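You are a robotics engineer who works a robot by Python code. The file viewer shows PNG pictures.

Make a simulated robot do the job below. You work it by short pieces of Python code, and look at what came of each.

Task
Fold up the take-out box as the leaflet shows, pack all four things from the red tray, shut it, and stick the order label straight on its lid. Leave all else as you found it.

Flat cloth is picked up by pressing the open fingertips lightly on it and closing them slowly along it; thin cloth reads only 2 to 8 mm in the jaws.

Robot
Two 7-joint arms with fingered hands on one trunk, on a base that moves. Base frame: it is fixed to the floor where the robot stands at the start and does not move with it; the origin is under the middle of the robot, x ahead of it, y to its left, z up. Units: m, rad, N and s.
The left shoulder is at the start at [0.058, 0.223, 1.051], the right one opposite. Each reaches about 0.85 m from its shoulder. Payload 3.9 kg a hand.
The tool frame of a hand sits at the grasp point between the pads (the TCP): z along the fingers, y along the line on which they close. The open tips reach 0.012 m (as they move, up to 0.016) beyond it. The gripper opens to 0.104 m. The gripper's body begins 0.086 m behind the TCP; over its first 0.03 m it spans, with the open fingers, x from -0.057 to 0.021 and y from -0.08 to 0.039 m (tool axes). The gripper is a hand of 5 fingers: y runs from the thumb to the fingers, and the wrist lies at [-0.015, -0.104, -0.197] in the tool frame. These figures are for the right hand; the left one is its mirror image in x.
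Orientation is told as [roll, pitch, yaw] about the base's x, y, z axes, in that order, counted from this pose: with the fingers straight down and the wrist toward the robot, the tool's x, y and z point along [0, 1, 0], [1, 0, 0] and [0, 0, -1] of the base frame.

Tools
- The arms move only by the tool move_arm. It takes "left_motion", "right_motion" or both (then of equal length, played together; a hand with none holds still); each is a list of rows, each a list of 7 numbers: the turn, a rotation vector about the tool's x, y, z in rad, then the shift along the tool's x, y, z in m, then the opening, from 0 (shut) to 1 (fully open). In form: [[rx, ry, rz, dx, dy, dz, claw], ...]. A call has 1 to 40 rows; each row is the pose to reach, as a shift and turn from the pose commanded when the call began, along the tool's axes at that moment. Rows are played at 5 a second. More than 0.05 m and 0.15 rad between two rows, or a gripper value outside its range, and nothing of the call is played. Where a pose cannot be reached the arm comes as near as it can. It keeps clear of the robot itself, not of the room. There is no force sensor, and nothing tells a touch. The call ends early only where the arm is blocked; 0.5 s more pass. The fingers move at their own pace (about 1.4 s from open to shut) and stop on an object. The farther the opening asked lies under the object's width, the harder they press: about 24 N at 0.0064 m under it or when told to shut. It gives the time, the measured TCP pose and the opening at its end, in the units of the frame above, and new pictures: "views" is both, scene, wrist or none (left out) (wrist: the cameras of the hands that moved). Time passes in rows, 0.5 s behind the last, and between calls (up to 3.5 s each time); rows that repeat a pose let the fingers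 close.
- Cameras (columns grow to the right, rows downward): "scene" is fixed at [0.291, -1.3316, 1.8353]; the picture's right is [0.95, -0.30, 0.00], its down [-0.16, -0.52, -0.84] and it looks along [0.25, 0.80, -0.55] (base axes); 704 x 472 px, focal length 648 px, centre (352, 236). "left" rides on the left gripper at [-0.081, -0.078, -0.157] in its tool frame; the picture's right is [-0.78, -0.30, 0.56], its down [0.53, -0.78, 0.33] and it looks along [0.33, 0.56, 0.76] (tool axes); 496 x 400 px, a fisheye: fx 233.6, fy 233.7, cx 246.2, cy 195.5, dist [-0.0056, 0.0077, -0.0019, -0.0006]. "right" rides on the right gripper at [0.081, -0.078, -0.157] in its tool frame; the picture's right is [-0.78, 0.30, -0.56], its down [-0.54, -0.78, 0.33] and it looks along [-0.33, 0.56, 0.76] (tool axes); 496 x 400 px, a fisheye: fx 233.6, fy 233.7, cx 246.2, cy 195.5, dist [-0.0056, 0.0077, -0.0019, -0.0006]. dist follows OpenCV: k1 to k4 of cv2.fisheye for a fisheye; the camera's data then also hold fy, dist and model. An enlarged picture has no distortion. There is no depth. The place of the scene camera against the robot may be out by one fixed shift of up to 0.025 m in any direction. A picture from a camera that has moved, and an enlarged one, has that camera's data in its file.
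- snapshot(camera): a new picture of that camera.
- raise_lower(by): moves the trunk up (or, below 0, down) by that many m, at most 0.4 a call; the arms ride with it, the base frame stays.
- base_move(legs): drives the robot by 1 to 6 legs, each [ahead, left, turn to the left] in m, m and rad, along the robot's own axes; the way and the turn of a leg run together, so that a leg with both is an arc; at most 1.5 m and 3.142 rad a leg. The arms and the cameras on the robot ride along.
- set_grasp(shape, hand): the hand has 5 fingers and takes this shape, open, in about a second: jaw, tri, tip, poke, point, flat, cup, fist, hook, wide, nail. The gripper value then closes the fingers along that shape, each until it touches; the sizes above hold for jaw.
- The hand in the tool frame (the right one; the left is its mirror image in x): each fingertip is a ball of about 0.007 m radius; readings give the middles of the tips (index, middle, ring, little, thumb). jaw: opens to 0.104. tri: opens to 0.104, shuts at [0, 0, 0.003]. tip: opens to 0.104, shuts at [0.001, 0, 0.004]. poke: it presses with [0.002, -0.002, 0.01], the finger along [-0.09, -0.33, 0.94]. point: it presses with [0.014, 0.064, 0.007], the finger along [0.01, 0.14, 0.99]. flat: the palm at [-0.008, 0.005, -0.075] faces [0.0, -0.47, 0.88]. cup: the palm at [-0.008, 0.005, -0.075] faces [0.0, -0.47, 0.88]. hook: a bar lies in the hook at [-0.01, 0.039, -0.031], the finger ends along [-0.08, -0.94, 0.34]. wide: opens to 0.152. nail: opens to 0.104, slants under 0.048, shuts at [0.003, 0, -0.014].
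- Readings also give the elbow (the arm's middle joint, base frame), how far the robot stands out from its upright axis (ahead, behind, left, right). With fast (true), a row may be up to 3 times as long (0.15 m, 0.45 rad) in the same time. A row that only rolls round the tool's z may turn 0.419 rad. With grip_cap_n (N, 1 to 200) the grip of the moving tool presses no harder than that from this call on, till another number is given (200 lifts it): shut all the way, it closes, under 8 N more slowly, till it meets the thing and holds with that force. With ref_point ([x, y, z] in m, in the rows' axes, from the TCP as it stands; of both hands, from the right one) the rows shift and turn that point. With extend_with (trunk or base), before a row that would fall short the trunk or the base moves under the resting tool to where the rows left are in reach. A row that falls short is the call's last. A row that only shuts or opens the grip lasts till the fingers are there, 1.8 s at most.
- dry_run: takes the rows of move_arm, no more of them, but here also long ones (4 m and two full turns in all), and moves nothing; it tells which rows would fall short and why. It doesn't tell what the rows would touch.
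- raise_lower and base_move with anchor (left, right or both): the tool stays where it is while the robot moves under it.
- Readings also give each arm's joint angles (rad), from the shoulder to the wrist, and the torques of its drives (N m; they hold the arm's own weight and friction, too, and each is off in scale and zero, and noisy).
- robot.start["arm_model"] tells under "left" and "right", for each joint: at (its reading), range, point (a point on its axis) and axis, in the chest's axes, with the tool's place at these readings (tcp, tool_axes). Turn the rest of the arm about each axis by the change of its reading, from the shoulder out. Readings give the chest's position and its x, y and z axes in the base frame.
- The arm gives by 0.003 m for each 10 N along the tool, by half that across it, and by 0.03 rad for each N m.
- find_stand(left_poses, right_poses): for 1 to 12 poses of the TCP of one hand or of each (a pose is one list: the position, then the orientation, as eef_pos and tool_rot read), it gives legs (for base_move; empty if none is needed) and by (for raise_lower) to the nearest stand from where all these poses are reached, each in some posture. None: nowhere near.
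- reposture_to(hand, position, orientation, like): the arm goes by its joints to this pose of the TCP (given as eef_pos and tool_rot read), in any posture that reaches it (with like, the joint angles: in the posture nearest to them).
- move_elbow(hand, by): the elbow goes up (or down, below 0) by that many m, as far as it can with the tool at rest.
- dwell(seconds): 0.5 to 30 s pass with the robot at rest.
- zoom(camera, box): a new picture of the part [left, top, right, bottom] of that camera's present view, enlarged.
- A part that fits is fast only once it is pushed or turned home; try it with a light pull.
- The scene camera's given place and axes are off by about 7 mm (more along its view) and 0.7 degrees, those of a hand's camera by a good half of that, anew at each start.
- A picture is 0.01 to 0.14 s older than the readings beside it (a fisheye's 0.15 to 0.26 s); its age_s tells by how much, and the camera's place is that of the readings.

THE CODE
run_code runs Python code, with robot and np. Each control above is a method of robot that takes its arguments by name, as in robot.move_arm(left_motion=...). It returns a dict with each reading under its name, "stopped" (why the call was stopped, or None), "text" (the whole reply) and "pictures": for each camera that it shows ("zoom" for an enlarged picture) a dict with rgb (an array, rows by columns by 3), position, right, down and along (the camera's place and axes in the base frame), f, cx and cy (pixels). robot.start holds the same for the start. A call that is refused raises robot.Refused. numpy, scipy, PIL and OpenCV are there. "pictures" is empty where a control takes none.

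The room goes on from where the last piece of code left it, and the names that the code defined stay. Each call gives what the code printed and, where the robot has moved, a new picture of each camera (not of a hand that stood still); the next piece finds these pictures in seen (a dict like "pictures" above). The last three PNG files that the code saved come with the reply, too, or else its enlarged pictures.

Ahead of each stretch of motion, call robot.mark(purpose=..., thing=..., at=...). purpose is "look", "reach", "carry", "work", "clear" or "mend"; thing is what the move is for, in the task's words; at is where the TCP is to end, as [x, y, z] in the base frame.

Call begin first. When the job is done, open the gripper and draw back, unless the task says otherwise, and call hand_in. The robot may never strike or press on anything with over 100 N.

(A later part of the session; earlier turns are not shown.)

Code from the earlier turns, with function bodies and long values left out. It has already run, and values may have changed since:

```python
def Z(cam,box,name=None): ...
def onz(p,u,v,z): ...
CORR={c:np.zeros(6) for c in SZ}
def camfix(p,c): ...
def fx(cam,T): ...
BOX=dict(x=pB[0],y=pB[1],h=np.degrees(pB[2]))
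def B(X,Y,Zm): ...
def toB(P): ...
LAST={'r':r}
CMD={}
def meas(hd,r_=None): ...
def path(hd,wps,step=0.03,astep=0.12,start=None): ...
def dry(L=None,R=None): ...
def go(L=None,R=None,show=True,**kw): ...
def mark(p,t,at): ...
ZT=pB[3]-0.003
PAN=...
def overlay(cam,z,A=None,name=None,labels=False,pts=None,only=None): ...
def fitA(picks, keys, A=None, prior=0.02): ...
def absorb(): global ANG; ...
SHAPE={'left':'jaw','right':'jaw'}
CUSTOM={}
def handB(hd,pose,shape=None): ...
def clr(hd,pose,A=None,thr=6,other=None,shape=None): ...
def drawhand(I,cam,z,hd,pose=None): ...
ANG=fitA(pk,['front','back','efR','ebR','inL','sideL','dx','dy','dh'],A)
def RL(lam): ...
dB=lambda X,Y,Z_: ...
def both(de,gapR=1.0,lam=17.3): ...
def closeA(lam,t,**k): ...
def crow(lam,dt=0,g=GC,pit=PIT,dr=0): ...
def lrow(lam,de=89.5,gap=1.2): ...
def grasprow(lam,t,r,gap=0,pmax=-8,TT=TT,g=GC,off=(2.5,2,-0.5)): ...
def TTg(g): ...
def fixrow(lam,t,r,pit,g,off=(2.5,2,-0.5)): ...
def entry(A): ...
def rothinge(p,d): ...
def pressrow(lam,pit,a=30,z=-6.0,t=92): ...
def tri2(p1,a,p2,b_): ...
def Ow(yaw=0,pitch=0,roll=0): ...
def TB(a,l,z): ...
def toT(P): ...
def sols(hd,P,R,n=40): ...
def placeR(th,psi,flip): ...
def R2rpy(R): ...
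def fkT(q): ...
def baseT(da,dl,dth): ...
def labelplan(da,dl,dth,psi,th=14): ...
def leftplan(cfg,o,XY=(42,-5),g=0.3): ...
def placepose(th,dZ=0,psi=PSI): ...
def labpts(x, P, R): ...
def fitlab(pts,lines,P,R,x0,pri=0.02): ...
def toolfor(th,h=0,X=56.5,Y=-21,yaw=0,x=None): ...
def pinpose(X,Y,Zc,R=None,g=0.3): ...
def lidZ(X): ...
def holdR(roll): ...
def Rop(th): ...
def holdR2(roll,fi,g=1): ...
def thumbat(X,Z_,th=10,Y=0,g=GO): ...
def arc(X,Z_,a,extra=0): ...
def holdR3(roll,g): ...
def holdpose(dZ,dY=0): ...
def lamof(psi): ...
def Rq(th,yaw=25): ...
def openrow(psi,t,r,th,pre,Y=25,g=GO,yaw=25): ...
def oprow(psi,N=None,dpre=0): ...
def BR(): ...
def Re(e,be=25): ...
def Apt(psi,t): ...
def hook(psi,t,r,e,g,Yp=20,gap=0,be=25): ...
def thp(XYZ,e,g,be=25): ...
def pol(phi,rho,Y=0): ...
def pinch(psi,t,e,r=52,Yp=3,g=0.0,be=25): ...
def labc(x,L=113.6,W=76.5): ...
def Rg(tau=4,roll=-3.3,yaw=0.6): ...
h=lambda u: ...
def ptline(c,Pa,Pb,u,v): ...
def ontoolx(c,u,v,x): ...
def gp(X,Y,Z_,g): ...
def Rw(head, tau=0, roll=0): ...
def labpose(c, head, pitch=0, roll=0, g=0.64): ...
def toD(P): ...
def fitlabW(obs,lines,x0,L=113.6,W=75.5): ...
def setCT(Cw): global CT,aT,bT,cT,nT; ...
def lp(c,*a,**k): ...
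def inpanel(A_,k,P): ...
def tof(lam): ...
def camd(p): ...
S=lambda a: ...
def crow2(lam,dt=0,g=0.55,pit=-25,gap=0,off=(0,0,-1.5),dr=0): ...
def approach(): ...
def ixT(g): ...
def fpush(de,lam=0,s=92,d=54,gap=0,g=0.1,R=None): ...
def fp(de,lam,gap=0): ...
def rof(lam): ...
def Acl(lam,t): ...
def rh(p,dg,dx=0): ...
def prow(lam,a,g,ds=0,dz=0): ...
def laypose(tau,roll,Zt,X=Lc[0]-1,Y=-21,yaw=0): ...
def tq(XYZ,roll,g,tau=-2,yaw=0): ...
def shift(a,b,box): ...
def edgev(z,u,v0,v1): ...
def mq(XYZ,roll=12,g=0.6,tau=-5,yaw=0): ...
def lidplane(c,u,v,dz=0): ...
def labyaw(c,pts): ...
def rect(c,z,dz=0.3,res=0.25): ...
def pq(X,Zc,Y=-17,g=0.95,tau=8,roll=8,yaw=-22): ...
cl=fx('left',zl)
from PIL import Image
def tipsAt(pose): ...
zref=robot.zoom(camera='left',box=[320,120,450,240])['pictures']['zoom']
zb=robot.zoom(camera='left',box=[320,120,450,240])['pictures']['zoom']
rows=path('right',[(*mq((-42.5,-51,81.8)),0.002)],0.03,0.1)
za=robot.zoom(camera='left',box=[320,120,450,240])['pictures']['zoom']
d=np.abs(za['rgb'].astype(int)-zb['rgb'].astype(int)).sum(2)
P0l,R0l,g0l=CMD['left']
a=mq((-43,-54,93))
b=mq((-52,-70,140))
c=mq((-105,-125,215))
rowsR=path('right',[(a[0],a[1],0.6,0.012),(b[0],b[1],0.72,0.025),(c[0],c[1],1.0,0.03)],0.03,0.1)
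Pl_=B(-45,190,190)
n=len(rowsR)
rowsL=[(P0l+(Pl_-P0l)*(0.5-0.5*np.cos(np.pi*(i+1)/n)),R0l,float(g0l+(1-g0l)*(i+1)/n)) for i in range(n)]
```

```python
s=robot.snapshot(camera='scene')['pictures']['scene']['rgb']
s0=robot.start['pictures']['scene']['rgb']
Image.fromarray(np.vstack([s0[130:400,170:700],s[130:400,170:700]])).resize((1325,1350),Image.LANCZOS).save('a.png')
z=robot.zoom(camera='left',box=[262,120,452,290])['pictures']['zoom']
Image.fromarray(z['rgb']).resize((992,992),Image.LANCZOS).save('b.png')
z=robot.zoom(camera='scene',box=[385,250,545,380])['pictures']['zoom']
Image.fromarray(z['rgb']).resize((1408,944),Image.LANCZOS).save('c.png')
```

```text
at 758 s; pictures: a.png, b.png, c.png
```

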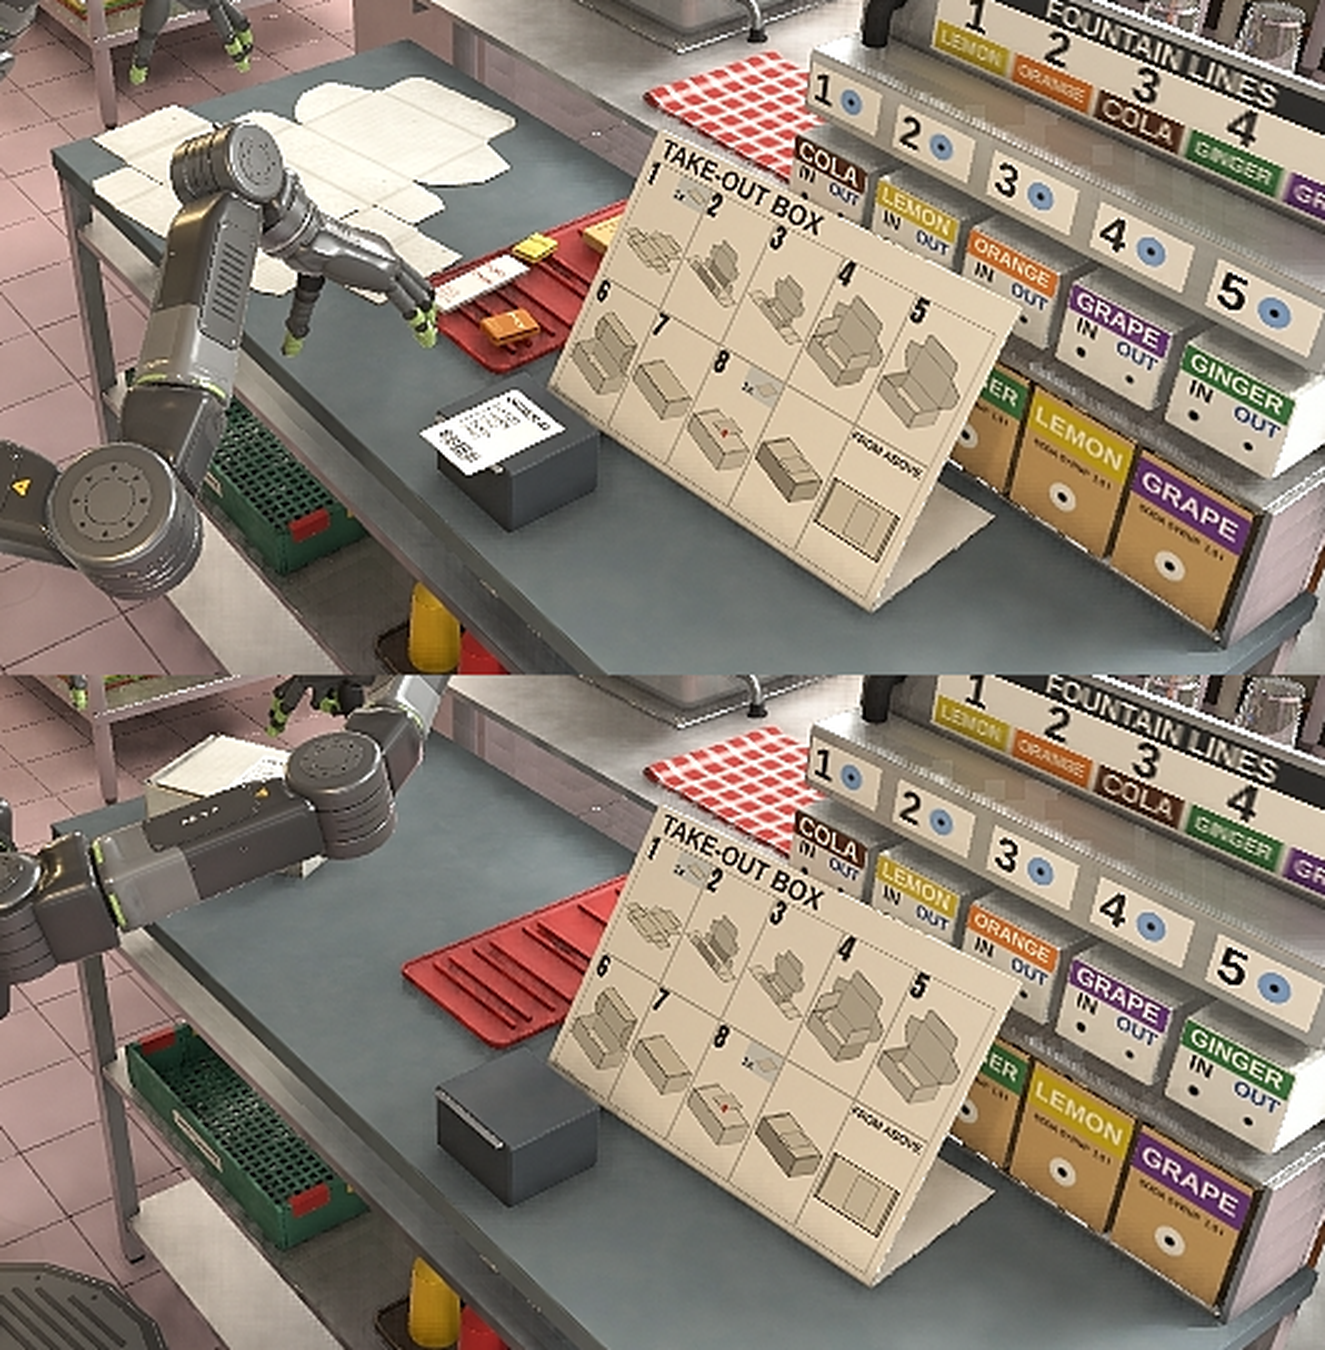

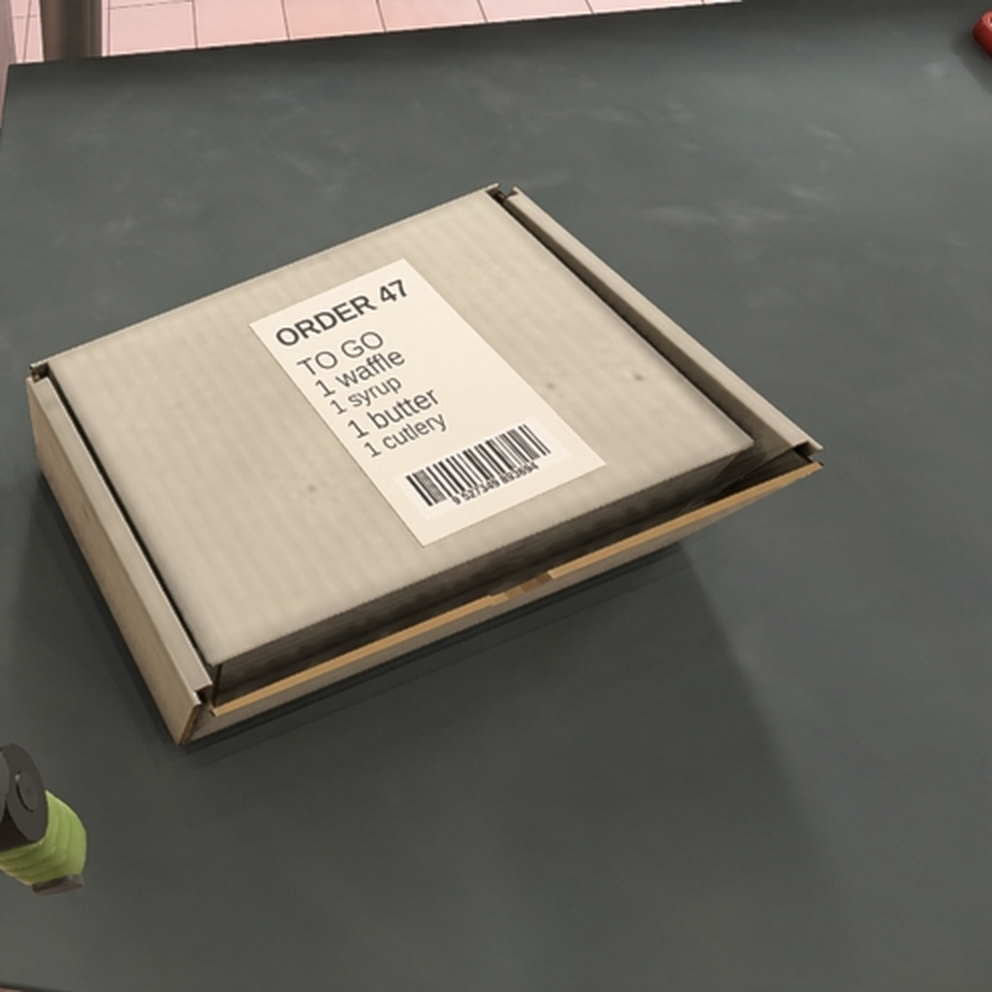

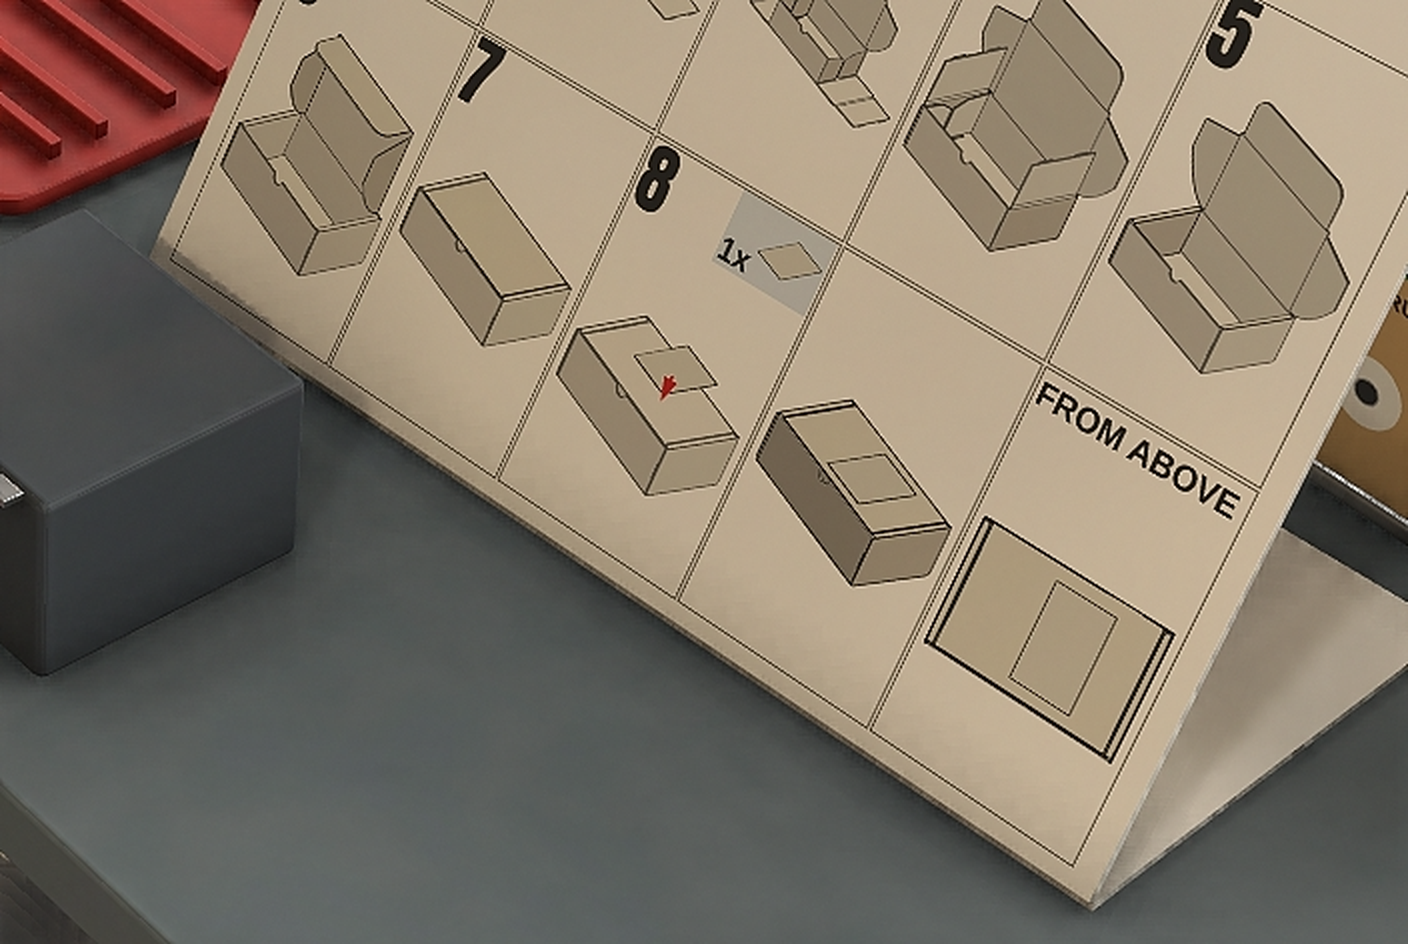

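```python
def ZZ(cam,box,name,gam=0.55):
    z=robot.zoom(camera=cam,box=box)['pictures']['zoom']
    im=(255*(z['rgb']/255.)**gam).astype(np.uint8)
    Image.fromarray(im).resize((992,992*im.shape[0]//im.shape[1]),Image.LANCZOS).save(name)
    return z
za=ZZ('left',[385,170,450,235],'a.png')
zb=ZZ('left',[285,225,350,290],'b.png')
zc=ZZ('right',[185,195,270,290],'c.png')
print(BOX)
for k,v in PAN.items(): print(k,v)
print(ANG)
```

```text
{'x': np.float64(0.6103013014285795), 'y': np.float64(0.5353991795776551), 'h': np.float64(45.865495443054506)}
floor (None, None, None, [(-74.3, -117), (-74.3, 117), (74.3, 117), (74.3, -117)])
front ('floor', (-74.3, 0), (0, 1, 0), [(-74.3, -115), (-152.3, -115), (-152.3, -10.6), (-145, -8), (-141.7, 0), (-145, 8), (-152.3, 10.6), (-152.3, 115), (-74.3, 115)])
back ('floor', (74.3, 0), (0, -1, 0), [(74.3, -115), (152.7, -115), (152.7, 115), (74.3, 115)])
lid ('back', (152.7, 0), (0, -1, 0), [(152.7, -106.5), (298, -106.5), (298, 106.5), (152.7, 106.5)])
tuck ('lid', (298, 0), (0, -1, 0), [(298, -102.6), (347, -102.6), (355, -101), (362.5, -96), (367, -89), (368.7, -81), (368.7, 81), (367, 89), (362.5, 96), (355, 101), (347, 102.6), (298, 102.6)])
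efL ('front', (0, 115), (1, 0, 0), [(-77, 115), (-77, 181), (-81, 185.1), (-134, 185.1), (-147.2, 160), (-150.3, 115)])
ebL ('back', (0, 115), (1, 0, 0), [(77, 115), (77, 181), (81, 185.1), (134, 185.1), (147.3, 160), (150.1, 115)])
dustL ('lid', (0, 106.5), (1, 0, 0), [(154.5, 106.5), (156.5, 117), (162, 129), (170.5, 141), (183, 153), (198, 164.5), (216.5, 176.2), (266.8, 176.2), (290.9, 106.5)])
sideL ('floor', (0, 117), (1, 0, 0), [(-75.4, 117), (-75.4, 196.5), (75.4, 196.5), (75.4, 117)])
rimL ('sideL', (0, 196.5), (1, 0, 0), [(-71.6, 196.5), (-71.3, 203.6), (71.3, 203.6), (71.6, 196.5)])
inL ('rimL', (0, 203.6), (1, 0, 0), [(-71.3, 203.6), (-68.4, 279.4), (-54, 279.4), (-52, 283), (-26, 283), (-24, 279.4), (24, 279.4), (26, 283), (52, 283), (54, 279.4), (68.4, 279.4), (71.3, 203.6)])
efR ('front', (0, -115), (-1, 0, 0), [(-77, -115), (-77, -181), (-81, -185.1), (-134, -185.1), (-147.2, -160), (-150.3, -115)])
ebR ('back', (0, -115), (-1, 0, 0), [(77, -115), (77, -181), (81, -185.1), (134, -185.1), (147.3, -160), (150.1, -115)])
dustR ('lid', (0, -106.5), (-1, 0, 0), [(154.5, -106.5), (156.5, -117), (162, -129), (170.5, -141), (183, -153), (198, -164.5), (216.5, -176.2), (266.8, -176.2), (290.9, -106.5)])
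sideR ('floor', (0, -117), (-1, 0, 0), [(-75.4, -117), (-75.4, -196.5), (75.4, -196.5), (75.4, -117)])
rimR ('sideR', (0, -196.5), (-1, 0, 0), [(-71.6, -196.5), (-71.3, -203.6), (71.3, -203.6), (71.6, -196.5)])
inR ('rimR', (0, -203.6), (-1, 0, 0), [(-71.3, -203.6), (-68.4, -279.4), (-54, -279.4), (-52, -283), (-26, -283), (-24, -279.4), (24, -279.4), (26, -283), (52, -283), (54, -279.4), (68.4, -279.4), (71.3, -203.6)])
{'front': np.float64(85.33283847434835), 'back': np.float64(84.88503142746967), 'lid': 95.5, 'tuck': 83, 'efL': 90, 'ebL': 90, 'dustL': 89, 'sideL': 90, 'rimL': 85, 'inL': 95, 'efR': 90, 'ebR': 90, 'dustR': 92, 'sideR': 90, 'rimR': 85, 'inR': 95, 'dx': 0.0, 'dy': 0.0, 'dz': 0.0, 'dh': 0.0, 'rx': 0.0, 'ry': 0.0}
at 758 s; pictures: a.png, b.png, c.png
```

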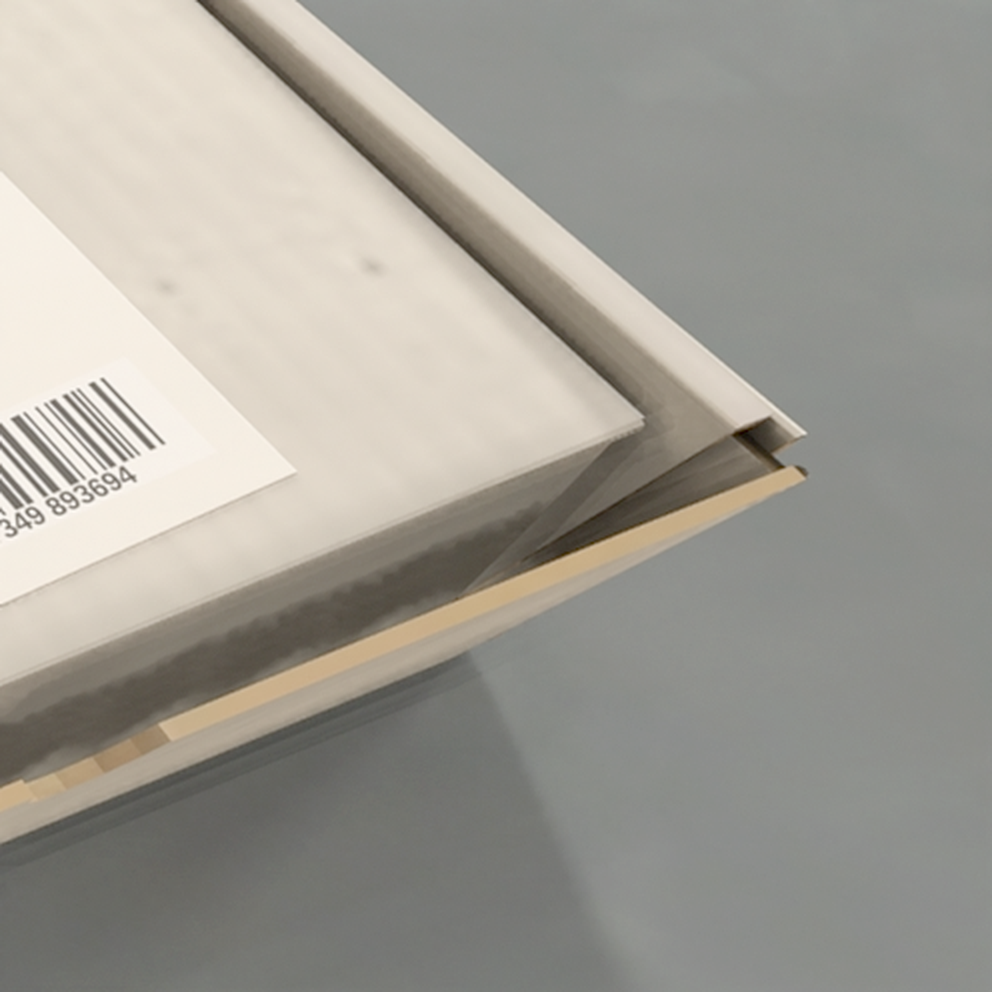

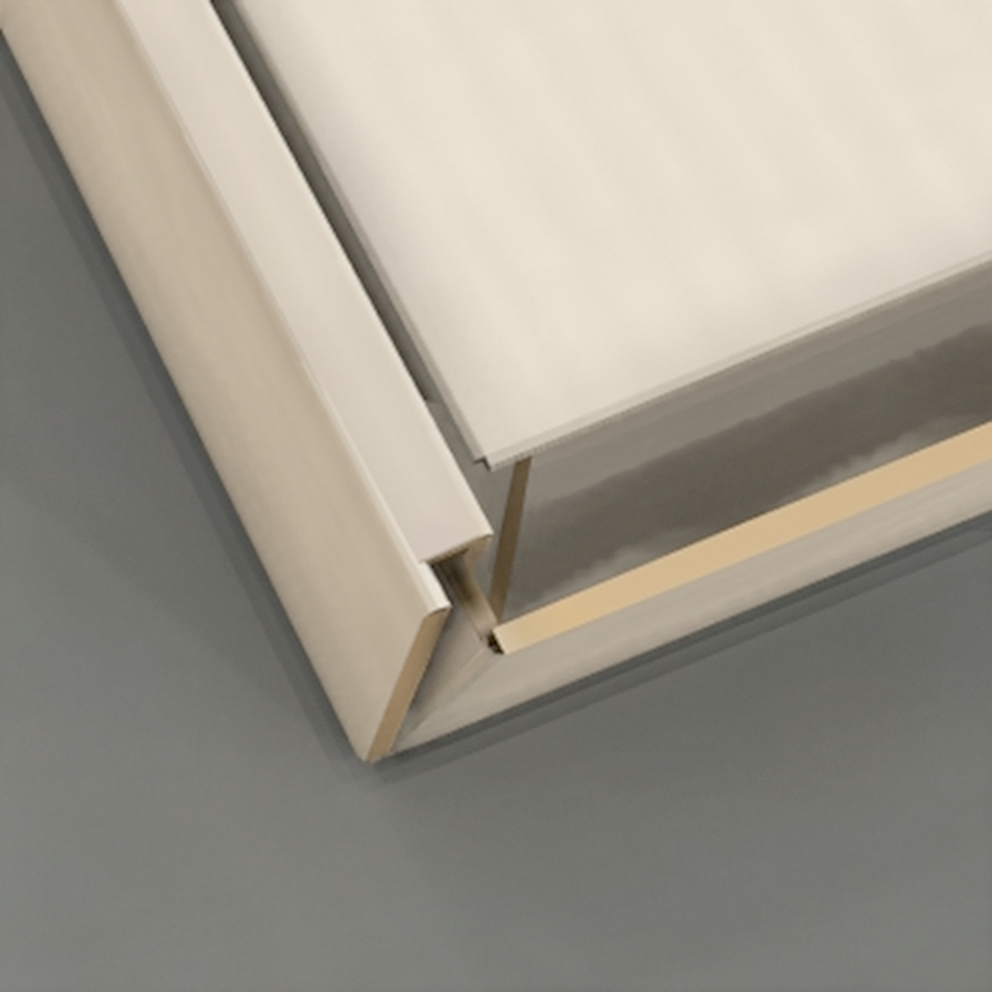

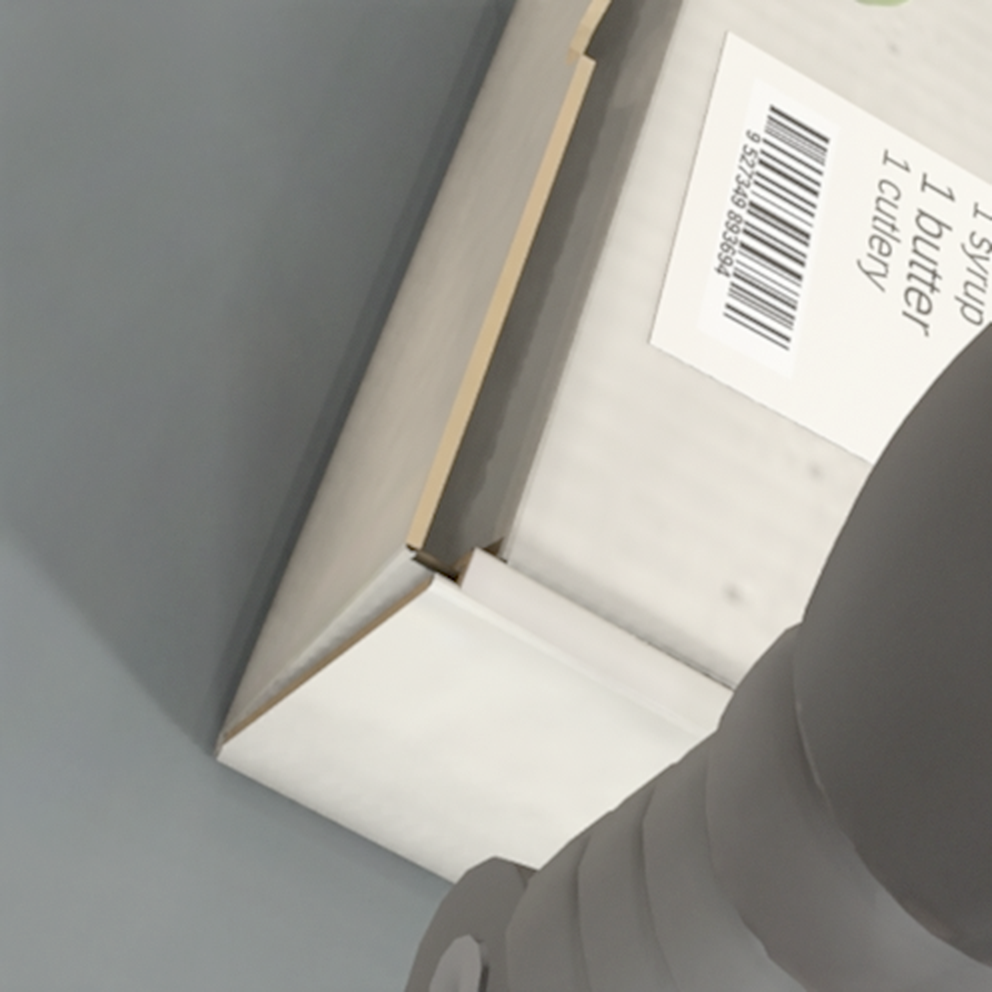

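```python
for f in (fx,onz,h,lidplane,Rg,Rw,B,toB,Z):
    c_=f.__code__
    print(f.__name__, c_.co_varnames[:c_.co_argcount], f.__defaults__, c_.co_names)
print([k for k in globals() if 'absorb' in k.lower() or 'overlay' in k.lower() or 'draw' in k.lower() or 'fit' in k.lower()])
try:
    cl=fx(zref,'left')
except Exception as e:
    print(e); cl=fx(zref)
labyaw(cl,[(155,391),(430,270),(532,802),(873,635)])
labyaw(cl,[(126,399),(407,281),(486,819),(836,660)])
np.set_printoptions(precision=3,suppress=True)
for a_ in [(0,0,0),(20,0,0),(0,20,0),(0,0,20)]:
    print(a_); print(BR().T@Rg(*a_))
print('left now',BR().T@CMD['left'][1]); print('right now',BR().T@CMD['right'][1])
```

```text
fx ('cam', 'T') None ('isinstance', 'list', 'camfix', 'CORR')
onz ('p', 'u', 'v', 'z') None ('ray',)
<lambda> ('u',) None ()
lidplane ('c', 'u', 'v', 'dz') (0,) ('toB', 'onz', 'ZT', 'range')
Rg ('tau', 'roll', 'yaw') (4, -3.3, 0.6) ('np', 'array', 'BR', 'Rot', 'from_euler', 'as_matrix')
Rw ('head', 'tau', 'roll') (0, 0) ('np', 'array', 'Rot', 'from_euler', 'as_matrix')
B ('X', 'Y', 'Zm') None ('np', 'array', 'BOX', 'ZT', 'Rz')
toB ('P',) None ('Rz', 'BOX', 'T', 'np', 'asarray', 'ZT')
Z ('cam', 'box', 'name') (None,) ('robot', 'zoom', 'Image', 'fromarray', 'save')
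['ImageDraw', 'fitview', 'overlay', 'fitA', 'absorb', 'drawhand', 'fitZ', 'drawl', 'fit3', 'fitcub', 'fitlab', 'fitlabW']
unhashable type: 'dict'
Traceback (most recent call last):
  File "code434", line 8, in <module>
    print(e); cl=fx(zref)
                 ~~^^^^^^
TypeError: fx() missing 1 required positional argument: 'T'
at 758 s; pictures: none, as the robot has not moved
```

```python
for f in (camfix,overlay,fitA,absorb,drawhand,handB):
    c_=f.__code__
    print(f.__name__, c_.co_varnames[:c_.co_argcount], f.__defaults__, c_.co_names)
print(CORR)
import dis; dis.dis(fx)
np.set_printoptions(precision=3,suppress=True)
for a_ in [(0,0,0),(20,0,0),(0,20,0),(0,0,20)]:
    print(a_); print(BR().T@Rg(*a_))
print('left now',BR().T@CMD['left'][1]); print('right now',BR().T@CMD['right'][1])
```

```text
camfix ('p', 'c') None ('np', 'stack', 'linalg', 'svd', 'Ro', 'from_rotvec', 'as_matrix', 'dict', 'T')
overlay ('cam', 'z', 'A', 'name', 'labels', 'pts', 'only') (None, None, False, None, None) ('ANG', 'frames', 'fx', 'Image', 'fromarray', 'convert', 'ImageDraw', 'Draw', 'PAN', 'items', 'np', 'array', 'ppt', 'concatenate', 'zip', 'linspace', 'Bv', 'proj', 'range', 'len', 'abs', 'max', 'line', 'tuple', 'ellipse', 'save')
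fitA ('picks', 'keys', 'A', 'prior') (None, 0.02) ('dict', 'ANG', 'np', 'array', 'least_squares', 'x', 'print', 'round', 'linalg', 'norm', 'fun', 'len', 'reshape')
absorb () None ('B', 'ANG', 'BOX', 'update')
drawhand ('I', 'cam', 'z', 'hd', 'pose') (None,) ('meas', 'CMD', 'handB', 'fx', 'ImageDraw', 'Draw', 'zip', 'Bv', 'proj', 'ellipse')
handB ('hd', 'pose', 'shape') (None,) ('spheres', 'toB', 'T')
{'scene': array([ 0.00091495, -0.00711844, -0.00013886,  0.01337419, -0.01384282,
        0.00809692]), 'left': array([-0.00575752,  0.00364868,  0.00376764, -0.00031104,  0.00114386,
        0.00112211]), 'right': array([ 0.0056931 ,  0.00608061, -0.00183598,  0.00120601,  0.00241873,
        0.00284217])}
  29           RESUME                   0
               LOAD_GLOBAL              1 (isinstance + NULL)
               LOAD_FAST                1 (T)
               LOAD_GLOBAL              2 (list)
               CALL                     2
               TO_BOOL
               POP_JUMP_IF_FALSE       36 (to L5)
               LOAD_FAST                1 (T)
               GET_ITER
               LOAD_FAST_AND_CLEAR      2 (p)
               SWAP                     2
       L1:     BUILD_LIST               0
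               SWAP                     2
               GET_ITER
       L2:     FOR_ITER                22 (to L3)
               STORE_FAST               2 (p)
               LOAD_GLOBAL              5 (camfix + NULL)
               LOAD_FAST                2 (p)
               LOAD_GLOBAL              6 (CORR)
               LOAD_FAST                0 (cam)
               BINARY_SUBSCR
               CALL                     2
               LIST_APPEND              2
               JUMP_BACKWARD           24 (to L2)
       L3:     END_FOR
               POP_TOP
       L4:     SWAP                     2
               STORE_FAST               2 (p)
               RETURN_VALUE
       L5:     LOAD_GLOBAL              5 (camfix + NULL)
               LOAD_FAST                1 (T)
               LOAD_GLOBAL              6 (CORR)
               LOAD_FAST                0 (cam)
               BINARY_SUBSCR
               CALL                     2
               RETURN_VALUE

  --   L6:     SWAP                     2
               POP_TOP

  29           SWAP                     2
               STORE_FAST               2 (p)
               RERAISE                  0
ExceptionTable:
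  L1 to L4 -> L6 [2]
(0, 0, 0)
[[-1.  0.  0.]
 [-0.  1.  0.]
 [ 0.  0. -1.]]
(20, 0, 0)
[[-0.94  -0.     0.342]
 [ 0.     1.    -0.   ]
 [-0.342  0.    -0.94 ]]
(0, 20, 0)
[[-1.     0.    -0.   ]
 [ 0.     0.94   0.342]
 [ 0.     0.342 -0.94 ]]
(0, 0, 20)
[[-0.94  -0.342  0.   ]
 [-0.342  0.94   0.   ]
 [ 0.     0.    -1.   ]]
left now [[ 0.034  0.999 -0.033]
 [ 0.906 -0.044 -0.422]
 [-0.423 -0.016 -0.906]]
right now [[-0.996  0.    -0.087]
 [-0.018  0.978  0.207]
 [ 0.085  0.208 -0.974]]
at 758 s; pictures: none, as the robot has not moved
```

```python
cl=fx('left',zref)
def labp(pts): return np.array([lidplane(cl,h(u),h(v),0.6) for u,v in pts])
b0=labp([(155,391),(430,270),(532,802),(873,635)]); b1=labp([(126,399),(407,281),(486,819),(836,660)])
print(b0,b1)
m0,m1=b0[:,:2].mean(0),b1[:,:2].mean(0)
H=(b0[:,:2]-m0).T@(b1[:,:2]-m1); th=np.arctan2(H[0,1]-H[1,0],H[0,0]+H[1,1])
R2=np.array([[np.cos(th),-np.sin(th)],[np.sin(th),np.cos(th)]]); t2=m1-R2@m0
print(np.degrees(th),t2)
ANG.update(dx=float(t2[0]),dy=float(t2[1]),dh=float(np.degrees(th)))
absorb(); print(BOX,ANG)
ANG['lid']=97.0; ANG['tuck']=81
zl=robot.zoom(camera='left',box=[262,120,452,290])['pictures']['zoom']
overlay('left',zl,ANG,'a.png',only=['front','back','lid','sideL','sideR'])
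zr=robot.zoom(camera='right',box=[180,140,330,310])['pictures']['zoom']
overlay('right',zr,ANG,'b.png',only=['front','back','lid','sideL','sideR'])
```

```text
[[ 57.607  22.073  81.311]
 [ 59.409 -53.819  81.343]
 [-56.046  19.966  79.265]
 [-53.614 -55.264  79.309]] [[ 58.66   29.123  81.33 ]
 [ 59.023 -47.18   81.336]
 [-55.531  29.126  79.274]
 [-54.95  -45.785  79.285]]
-1.2478923659302954 [0.327 8.118]
{'x': np.float64(0.6047027391909751), 'y': np.float64(0.5412866382588818), 'h': np.float64(44.61760307712421)} {'front': np.float64(85.33283847434835), 'back': np.float64(84.88503142746967), 'lid': 95.5, 'tuck': 83, 'efL': 90, 'ebL': 90, 'dustL': 89, 'sideL': 90, 'rimL': 85, 'inL': 95, 'efR': 90, 'ebR': 90, 'dustR': 92, 'sideR': 90, 'rimR': 85, 'inR': 95, 'dx': 0.0, 'dy': 0.0, 'dz': 0.0, 'dh': 0.0, 'rx': 0.0, 'ry': 0.0}
at 758 s; pictures: a.png, b.png
```

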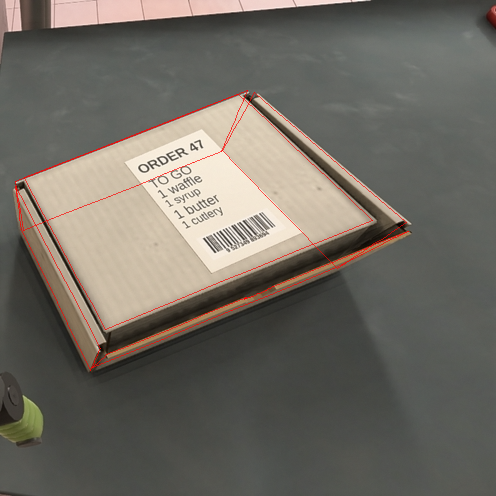

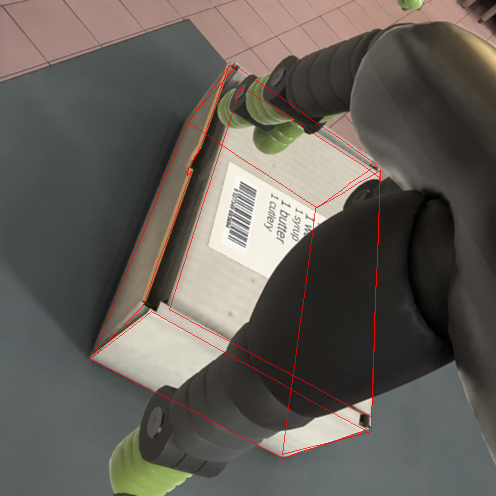

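```python
from scipy.spatial.transform import Rotation as Ro
ANG['lid']=97.0; ANG['tuck']=81
# right: two tips against the front wall
RR=Rg(25,0,4)
def tipT(hd):
    P,R=meas(hd)[:2]
    return (np.array(LAST['r'][hd+'_fingertips'])-P)@R
tR=tipT('right'); tL=tipT('left'); print(tR*1000); print(tL*1000)
def rq(X,Zc,Y=0,R=RR):
    mid=(tR[1]+tR[4])/2
    return B(X,Y,Zc)-R@mid,R,1.0
# left: fingertips behind the back wall
Rb=np.array([[0,1,0],[1,0,0],[0,0,-1.]]).T
RL=BR()@Ro.from_euler('x',-20,degrees=True).as_matrix()@Ro.from_euler('y',15,degrees=True).as_matrix()@Rb
print(BR().T@RL)
def lq(X,Zc,Y=5,R=RL):
    return B(X,Y,Zc)-R@tL[1],R,1.0
pR=rq(-84,66); pL=lq(84,66)
print([np.round(toB(pR[0]+pR[1]@t),1) for t in tR]); print([np.round(toB(pL[0]+pL[1]@t),1) for t in tL])
pR=rq(-100,66); pL=lq(100,66)
print(clr('right',pR[:3],ANG,60,pL[:3],'tri')); print(clr('left',pL[:3],ANG,60,pR[:3],'jaw'))
```

```text
[[ 555.578   57.841 1085.219]
 [ 566.407   70.261 1087.132]
 [ 622.136   25.524 1143.846]
 [ 629.299   30.747 1152.845]
 [ 647.959  -15.034 1078.27 ]]
[[ 319.747 -707.094  942.214]
 [ 308.364 -695.146  945.359]
 [ 299.905 -681.84   953.624]
 [ 295.074 -672.526  975.731]
 [ 238.379 -783.042  981.616]]
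[[-0.     0.966 -0.259]
 [ 0.94  -0.089 -0.33 ]
 [-0.342 -0.243 -0.908]]
[array([-38.4,  33.5,  85.5]), array([-48.2,  45.3,  79.2]), array([-71.6,  -1.2,   4.3]), array([-74.6,   3.8,  -6.9]), array([-119.8,  -45.3,   52.8])]
[array([73.3, 17.8, 67.9]), array([84.,  5., 66.]), array([94.7, -6.9, 58.2]), array([ 98. , -19.5,  37.5]), array([-10.3, -65. ,  78.4])]
Traceback (most recent call last):
  File "code62", line 38, in clr
    n,Q,r_=handB(hd,pose,shape);F=frames(A or ANG);out={}
           ~~~~~^^^^^^^^^^^^^^^
  File "code62", line 26, in handB
    n,C,r_=spheres(hd,pose[2],shape);return n,toB(pose[0]+C/1000@pose[1].T),r_
           ~~~~~~~^^^^^^^^^^^^^^^^^^
  File "code96", line 4, in spheres
    n,C,r_=_sph(hd,g,shape);shape=shape or SHAPE[hd]
           ~~~~^^^^^^^^^^^^
  File "code62", line 11, in spheres
    T=FLAT if shape=='flat' else (SHUT+(OPEN-SHUT)*g if shape=='jaw' else CUSTOM[shape](g))
                                                                          ~~~~~~^^^^^^^
KeyError: 'tri'
at 758 s; pictures: none, as the robot has not moved
```

```python
tR=np.array(LAST['r']['right_fingertips']); tL=np.array(LAST['r']['left_fingertips']); print(tR*1000); print(tL*1000); print(SHAPE, list(CUSTOM))
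pR=rq(-84,66); pL=lq(84,66)
print([np.round(toB(pR[0]+pR[1]@t),1) for t in tR]); print([np.round(toB(pL[0]+pL[1]@t),1) for t in tL])
pR=rq(-100,66); pL=lq(100,66)
try:
    print(clr('right',pR[:3],ANG,60)); print(clr('left',pL[:3],ANG,60))
except Exception as e: print('e',e)
def hh(pR,pL):
    n1,Q1,r1=handB('right',pR); n2,Q2,r2=handB('left',pL)
    D=np.linalg.norm(Q1[:,None]-Q2[None],axis=2)-np.array(r1)[:,None]-np.array(r2)[None]
    i,j=np.unravel_index(D.argmin(),D.shape); return round(D.min()),n1[i],n2[j]
print(hh(rq(-82,66),lq(82,66)), hh(rq(-100,66),lq(100,66)))
```

```text
[[  9.1  58.3   2.7]
 [ -7.4  58.9   4.3]
 [-25.1  -7.6 -55.6]
 [-35.5  -8.6 -62.7]
 [ -0.2 -59.2   2.1]]
[[ -6.2  59.3   1.9]
 [ 10.5  59.    3.7]
 [ 27.8  59.9  -0.4]
 [ 43.8  56.  -18.5]
 [  0.2 -58.6   2.2]]
{'left': 'jaw', 'right': 'jaw'} ['wide', 'poke']
[array([-100. ,   57.5,   61. ]), array([-84.4,  59.2,  66.5]), array([-89. ,  -7.8, 128.3]), array([-82.5,  -8.4, 139.1]), array([-83.6, -59.2,  65.5])]
[array([ 84.8, -10.1,  73.3]), array([84.,  5., 66.]), array([85.9, 22.5, 63.6]), array([86.8, 43.9, 75.5]), array([-29.2,   6.2,  99.5])]
{'floor': 'thumb_tip 59', 'front': 'ring_tip -7, ring 6, middle_tip 7', 'lid': 'ring_tip 10, ring 21, little_tip 21', 'tuck': 'ring_tip 10, ring 21, little_tip 21', 'efL': 'ring_tip 44, ring 47, middle_tip 48', 'dustL': 'ring_tip 43, ring 49, little_tip 49', 'sideL': 'ring_tip 46, ring 49, middle_tip 52', 'rimL': 'ring_tip 40, ring 43, little_tip 46', 'inL': 'ring_tip 40, ring 43, little_tip 46', 'efR': 'thumb_tip 49, thumb 55', 'dustR': 'thumb_tip 54', 'sideR': 'thumb_tip 52, thumb 59', 'rimR': 'thumb_tip 50, thumb 55', 'inR': 'thumb_tip 48, thumb 55', 'table': 'index_tip 54, thumb_tip 57, middle_tip 60'}
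{'floor': 'ring_tip 58, middle_tip 59', 'front': 'thumb_tip 59', 'back': 'index_tip 8, index 9, middle_tip 10', 'lid': 'index_tip 8, index 9, little 11', 'tuck': 'thumb_tip 46, thumb 60', 'ebL': 'little 57', 'dustL': 'little 49, little_tip 55', 'sideL': 'little 58', 'rimL': 'little 53', 'inL': 'little 53', 'table': 'ring_tip 55, middle_tip 57'}
(39, np.str_('little'), np.str_('thumb_tip')) (65, np.str_('little_tip'), np.str_('thumb_tip'))
at 758 s; pictures: none, as the robot has not moved
```

```python
print({k:v for k,v in LAST['r'].items() if 'elbow' in k}, ZT)
def resamp(hd,wps,n):
    P0,R0,g0=CMD[hd]; pts=[(P0,R0,g0)]+list(wps)
    d=np.cumsum([0]+[np.linalg.norm(pts[i+1][0]-pts[i][0]) for i in range(len(wps))]); out=[]
    for k in range(1,n+1):
        u=k/n; s=d[-1]*(0.35*u+0.65*(0.5-0.5*np.cos(np.pi*u)))
        i=min(np.searchsorted(d,s-1e-9)-1,len(wps)-1); i=max(i,0); f=(s-d[i])/(d[i+1]-d[i])
        Ra,Rb_=pts[i][1],pts[i+1][1]
        out.append((pts[i][0]+f*(pts[i+1][0]-pts[i][0]), Ra@Ro.from_rotvec(f*Ro.from_matrix(Ra.T@Rb_).as_rotvec()).as_matrix(), 1.0))
    return out
aR=resamp('right',[rq(-108,112,-22),rq(-102,82,-4),rq(-97,66)],11)
aL=resamp('left',[lq(101,122,35),lq(102,88,10),lq(98,66)],11)
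for a_,b_ in zip(aR,aL):
    cl_=clr('left',b_,ANG,25)
    print(np.round(toB(a_[0]+a_[1]@tR[1])),np.round(toB(b_[0]+b_[1]@tL[1])),hh(a_,b_)[0],{k:v for k,v in cl_.items() if k in('lid','back','rimL')})
dry(L=aL+[lq(90,66),lq(82,66)],R=aR+[rq(-90,66),rq(-82,66)])
```

```text
{'left_elbow': [0.022, 0.7234, 1.0772], 'right_elbow': [0.5982, 0.0253, 1.1059]} 0.7900462447713479
[-105. -106.  213.] [ 15. 178. 178.] 263 {}
[-105.  -93.  203.] [ 24. 164. 172.] 235 {}
[-106.  -74.  191.] [ 36. 144. 165.] 197 {}
[-106.  -53.  176.] [ 49. 122. 156.] 155 {}
[-107.  -29.  159.] [ 64.  97. 146.] 111 {}
[-108.   -5.  142.] [ 80.  71. 136.] 72 {}
[-108.   19.  125.] [ 94.  46. 126.] 52 {}
[-108.   39.  109.] [101.  27. 111.] 56 {}
[-104.   50.   91.] [102.  13.  93.] 60 {'back': 'middle_tip 14, ring_tip 15, index_tip 18', 'lid': 'middle_tip 14, ring_tip 15, index_tip 18'}
[-100.   57.   76.] [100.   7.  77.] 62 {'back': 'middle_tip 9, index_tip 9, ring_tip 11', 'lid': 'middle_tip 9, index_tip 9, ring_tip 11'}
[-97.  59.  67.] [98.  5. 66.] 61 {'back': 'index_tip 6, index 7, middle_tip 8', 'lid': 'index_tip 6, index 7, little 9'}
every row is in reach
left fingertips at the last pose, as now bent (base frame): [[0.672, 0.592, 0.862], [0.661, 0.603, 0.856], [0.65, 0.616, 0.853], [0.637, 0.632, 0.865], [0.58, 0.524, 0.89]]
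right fingertips at the last pose, as now bent (base frame): [[0.496, 0.512, 0.852], [0.506, 0.524, 0.858], [0.549, 0.474, 0.919], [0.554, 0.478, 0.93], [0.589, 0.441, 0.857]]
at 758 s; pictures: scene
```

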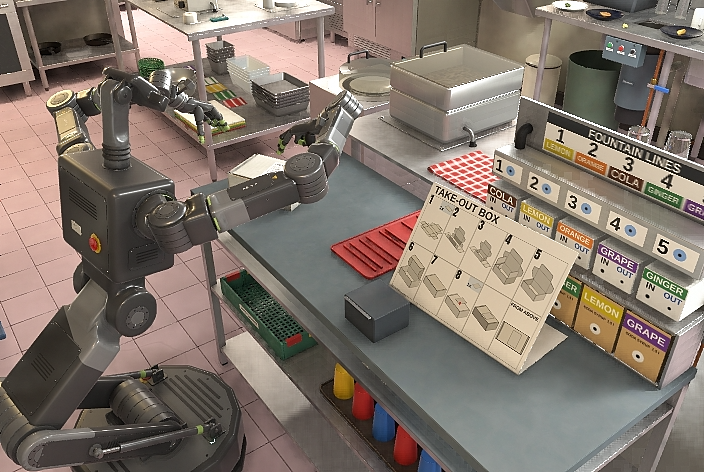

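```python
mark('reach','take-out box (front and back walls)',aR[-1][0])
r=go(L=aL,R=aR)
print(LAST['r']['right_elbow'])
z0l=ZZ('left',[150,90,450,390],'a.png',0.8)
z0r=ZZ('right',[40,60,340,360],'b.png',0.8)
```

```text
t 761.3 stopped None
left tcp [42.3 -1.1 86.5] err [ 0.3 -2.7 -0.8] rot err [ 0.1 -0.1 -0.4] w 0.1016 q [ 1.89  0.58 -1.69  1.4   1.47 -1.08  1.23]
   index [ 99.  -13.2  72.5] middle [98.4  1.9 65.3] thumb [-14.9   3.9  98.5] tq [13.13, -1.59, 5.28, -0.18, -0.11, 0.39, 0.05]
right tcp [-102.7   -2.4   69.4] err [-0.9 -2.3  2.1] rot err [-0.2  0.   0.4] w 0.1008 q [ 1.93  0.42 -1.79  1.72 -1.25  0.66  2.23]
   index [-114.3   55.1   63. ] middle [-98.7  56.9  68.4] thumb [-97.1 -61.4  67.7] tq [15.16, 0.22, 7.52, -1.81, -0.01, -0.81, 0.03]
[0.6015, 0.0449, 1.0901]
at 761 s; pictures: scene, right, left, a.png, b.png
```

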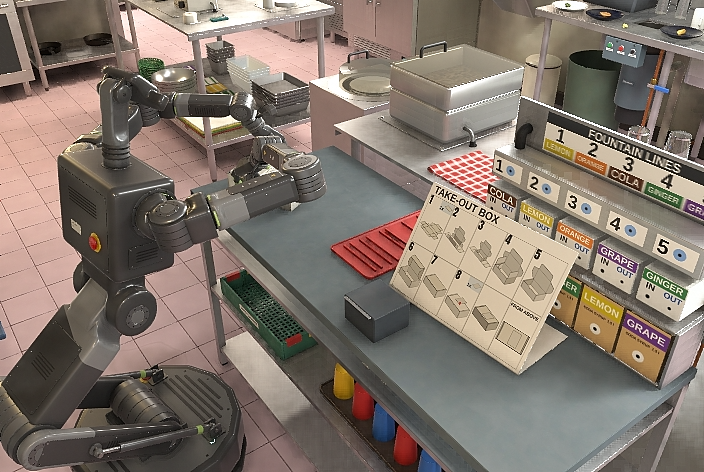

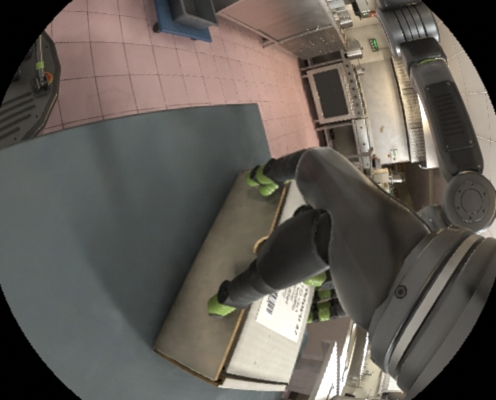

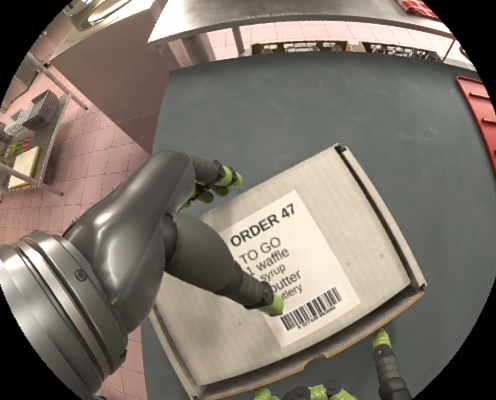

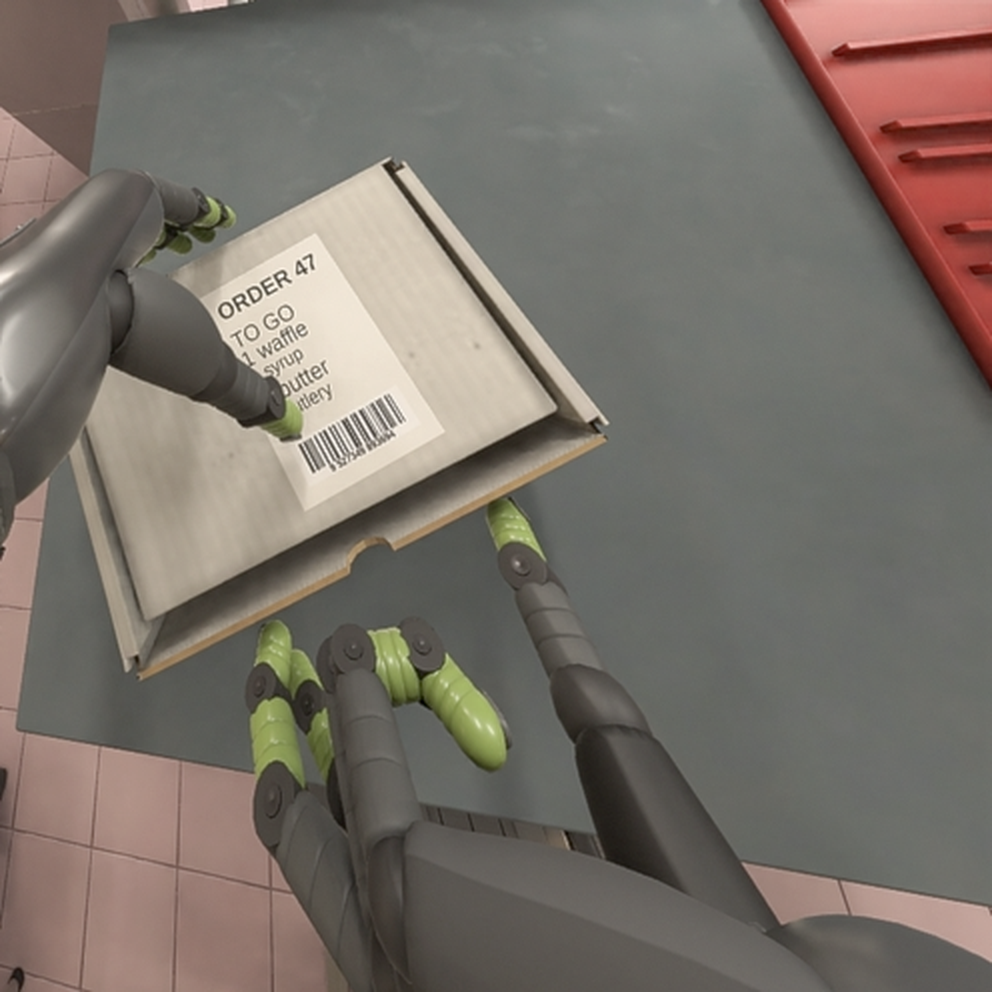

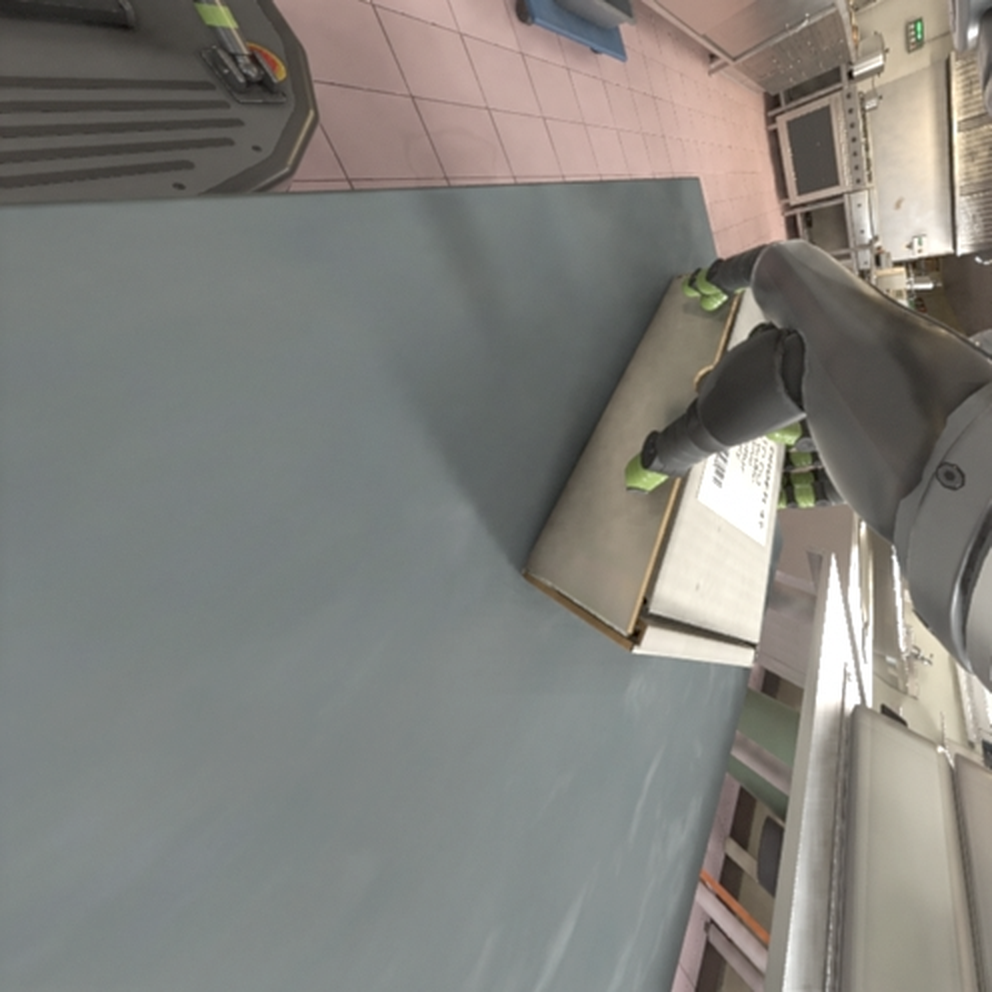

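```python
xs=[92,88,85,82.5]
sR=[rq(-x+0.5,65) for x in xs]; sL=[lq(x+0.3,66) for x in xs]
mark('work','take-out box (square the walls, close the seam)',sR[-1][0])
r=go(L=sL,R=sR)
z1l=ZZ('left',[150,90,450,390],'a.png',0.8)
z1r=ZZ('right',[140,150,350,400],'b.png',0.8)
```

```text
t 762.5 stopped None
left tcp [29.1 -0.  87.8] err [ 2.3 -1.6  0.5] rot err [ 0.1 -0.2 -0.1] w 0.0971 q [ 1.9   0.6  -1.69  1.47  1.45 -1.09  1.28]
   index [ 86.2 -11.1  73.7] middle [86.4  3.6 65.6] thumb [-28.1   4.8  99.7] tq [12.67, -1.78, 4.91, 0.73, 0.58, 0.14, -0.02]
right tcp [-88.2  -2.   67.1] err [-1.4 -1.8  0.8] rot err [-0.3  0.1  0.4] w 0.1001 q [ 1.91  0.39 -1.78  1.65 -1.22  0.68  2.18]
   index [-99.9  55.6  60.7] middle [-84.3  57.4  66.1] thumb [-84.8 -61.1  65.4] tq [16.42, 0.92, 8.51, -2.87, -0.39, -1.31, -0.15]
at 763 s; pictures: scene, right, left, a.png, b.png
```

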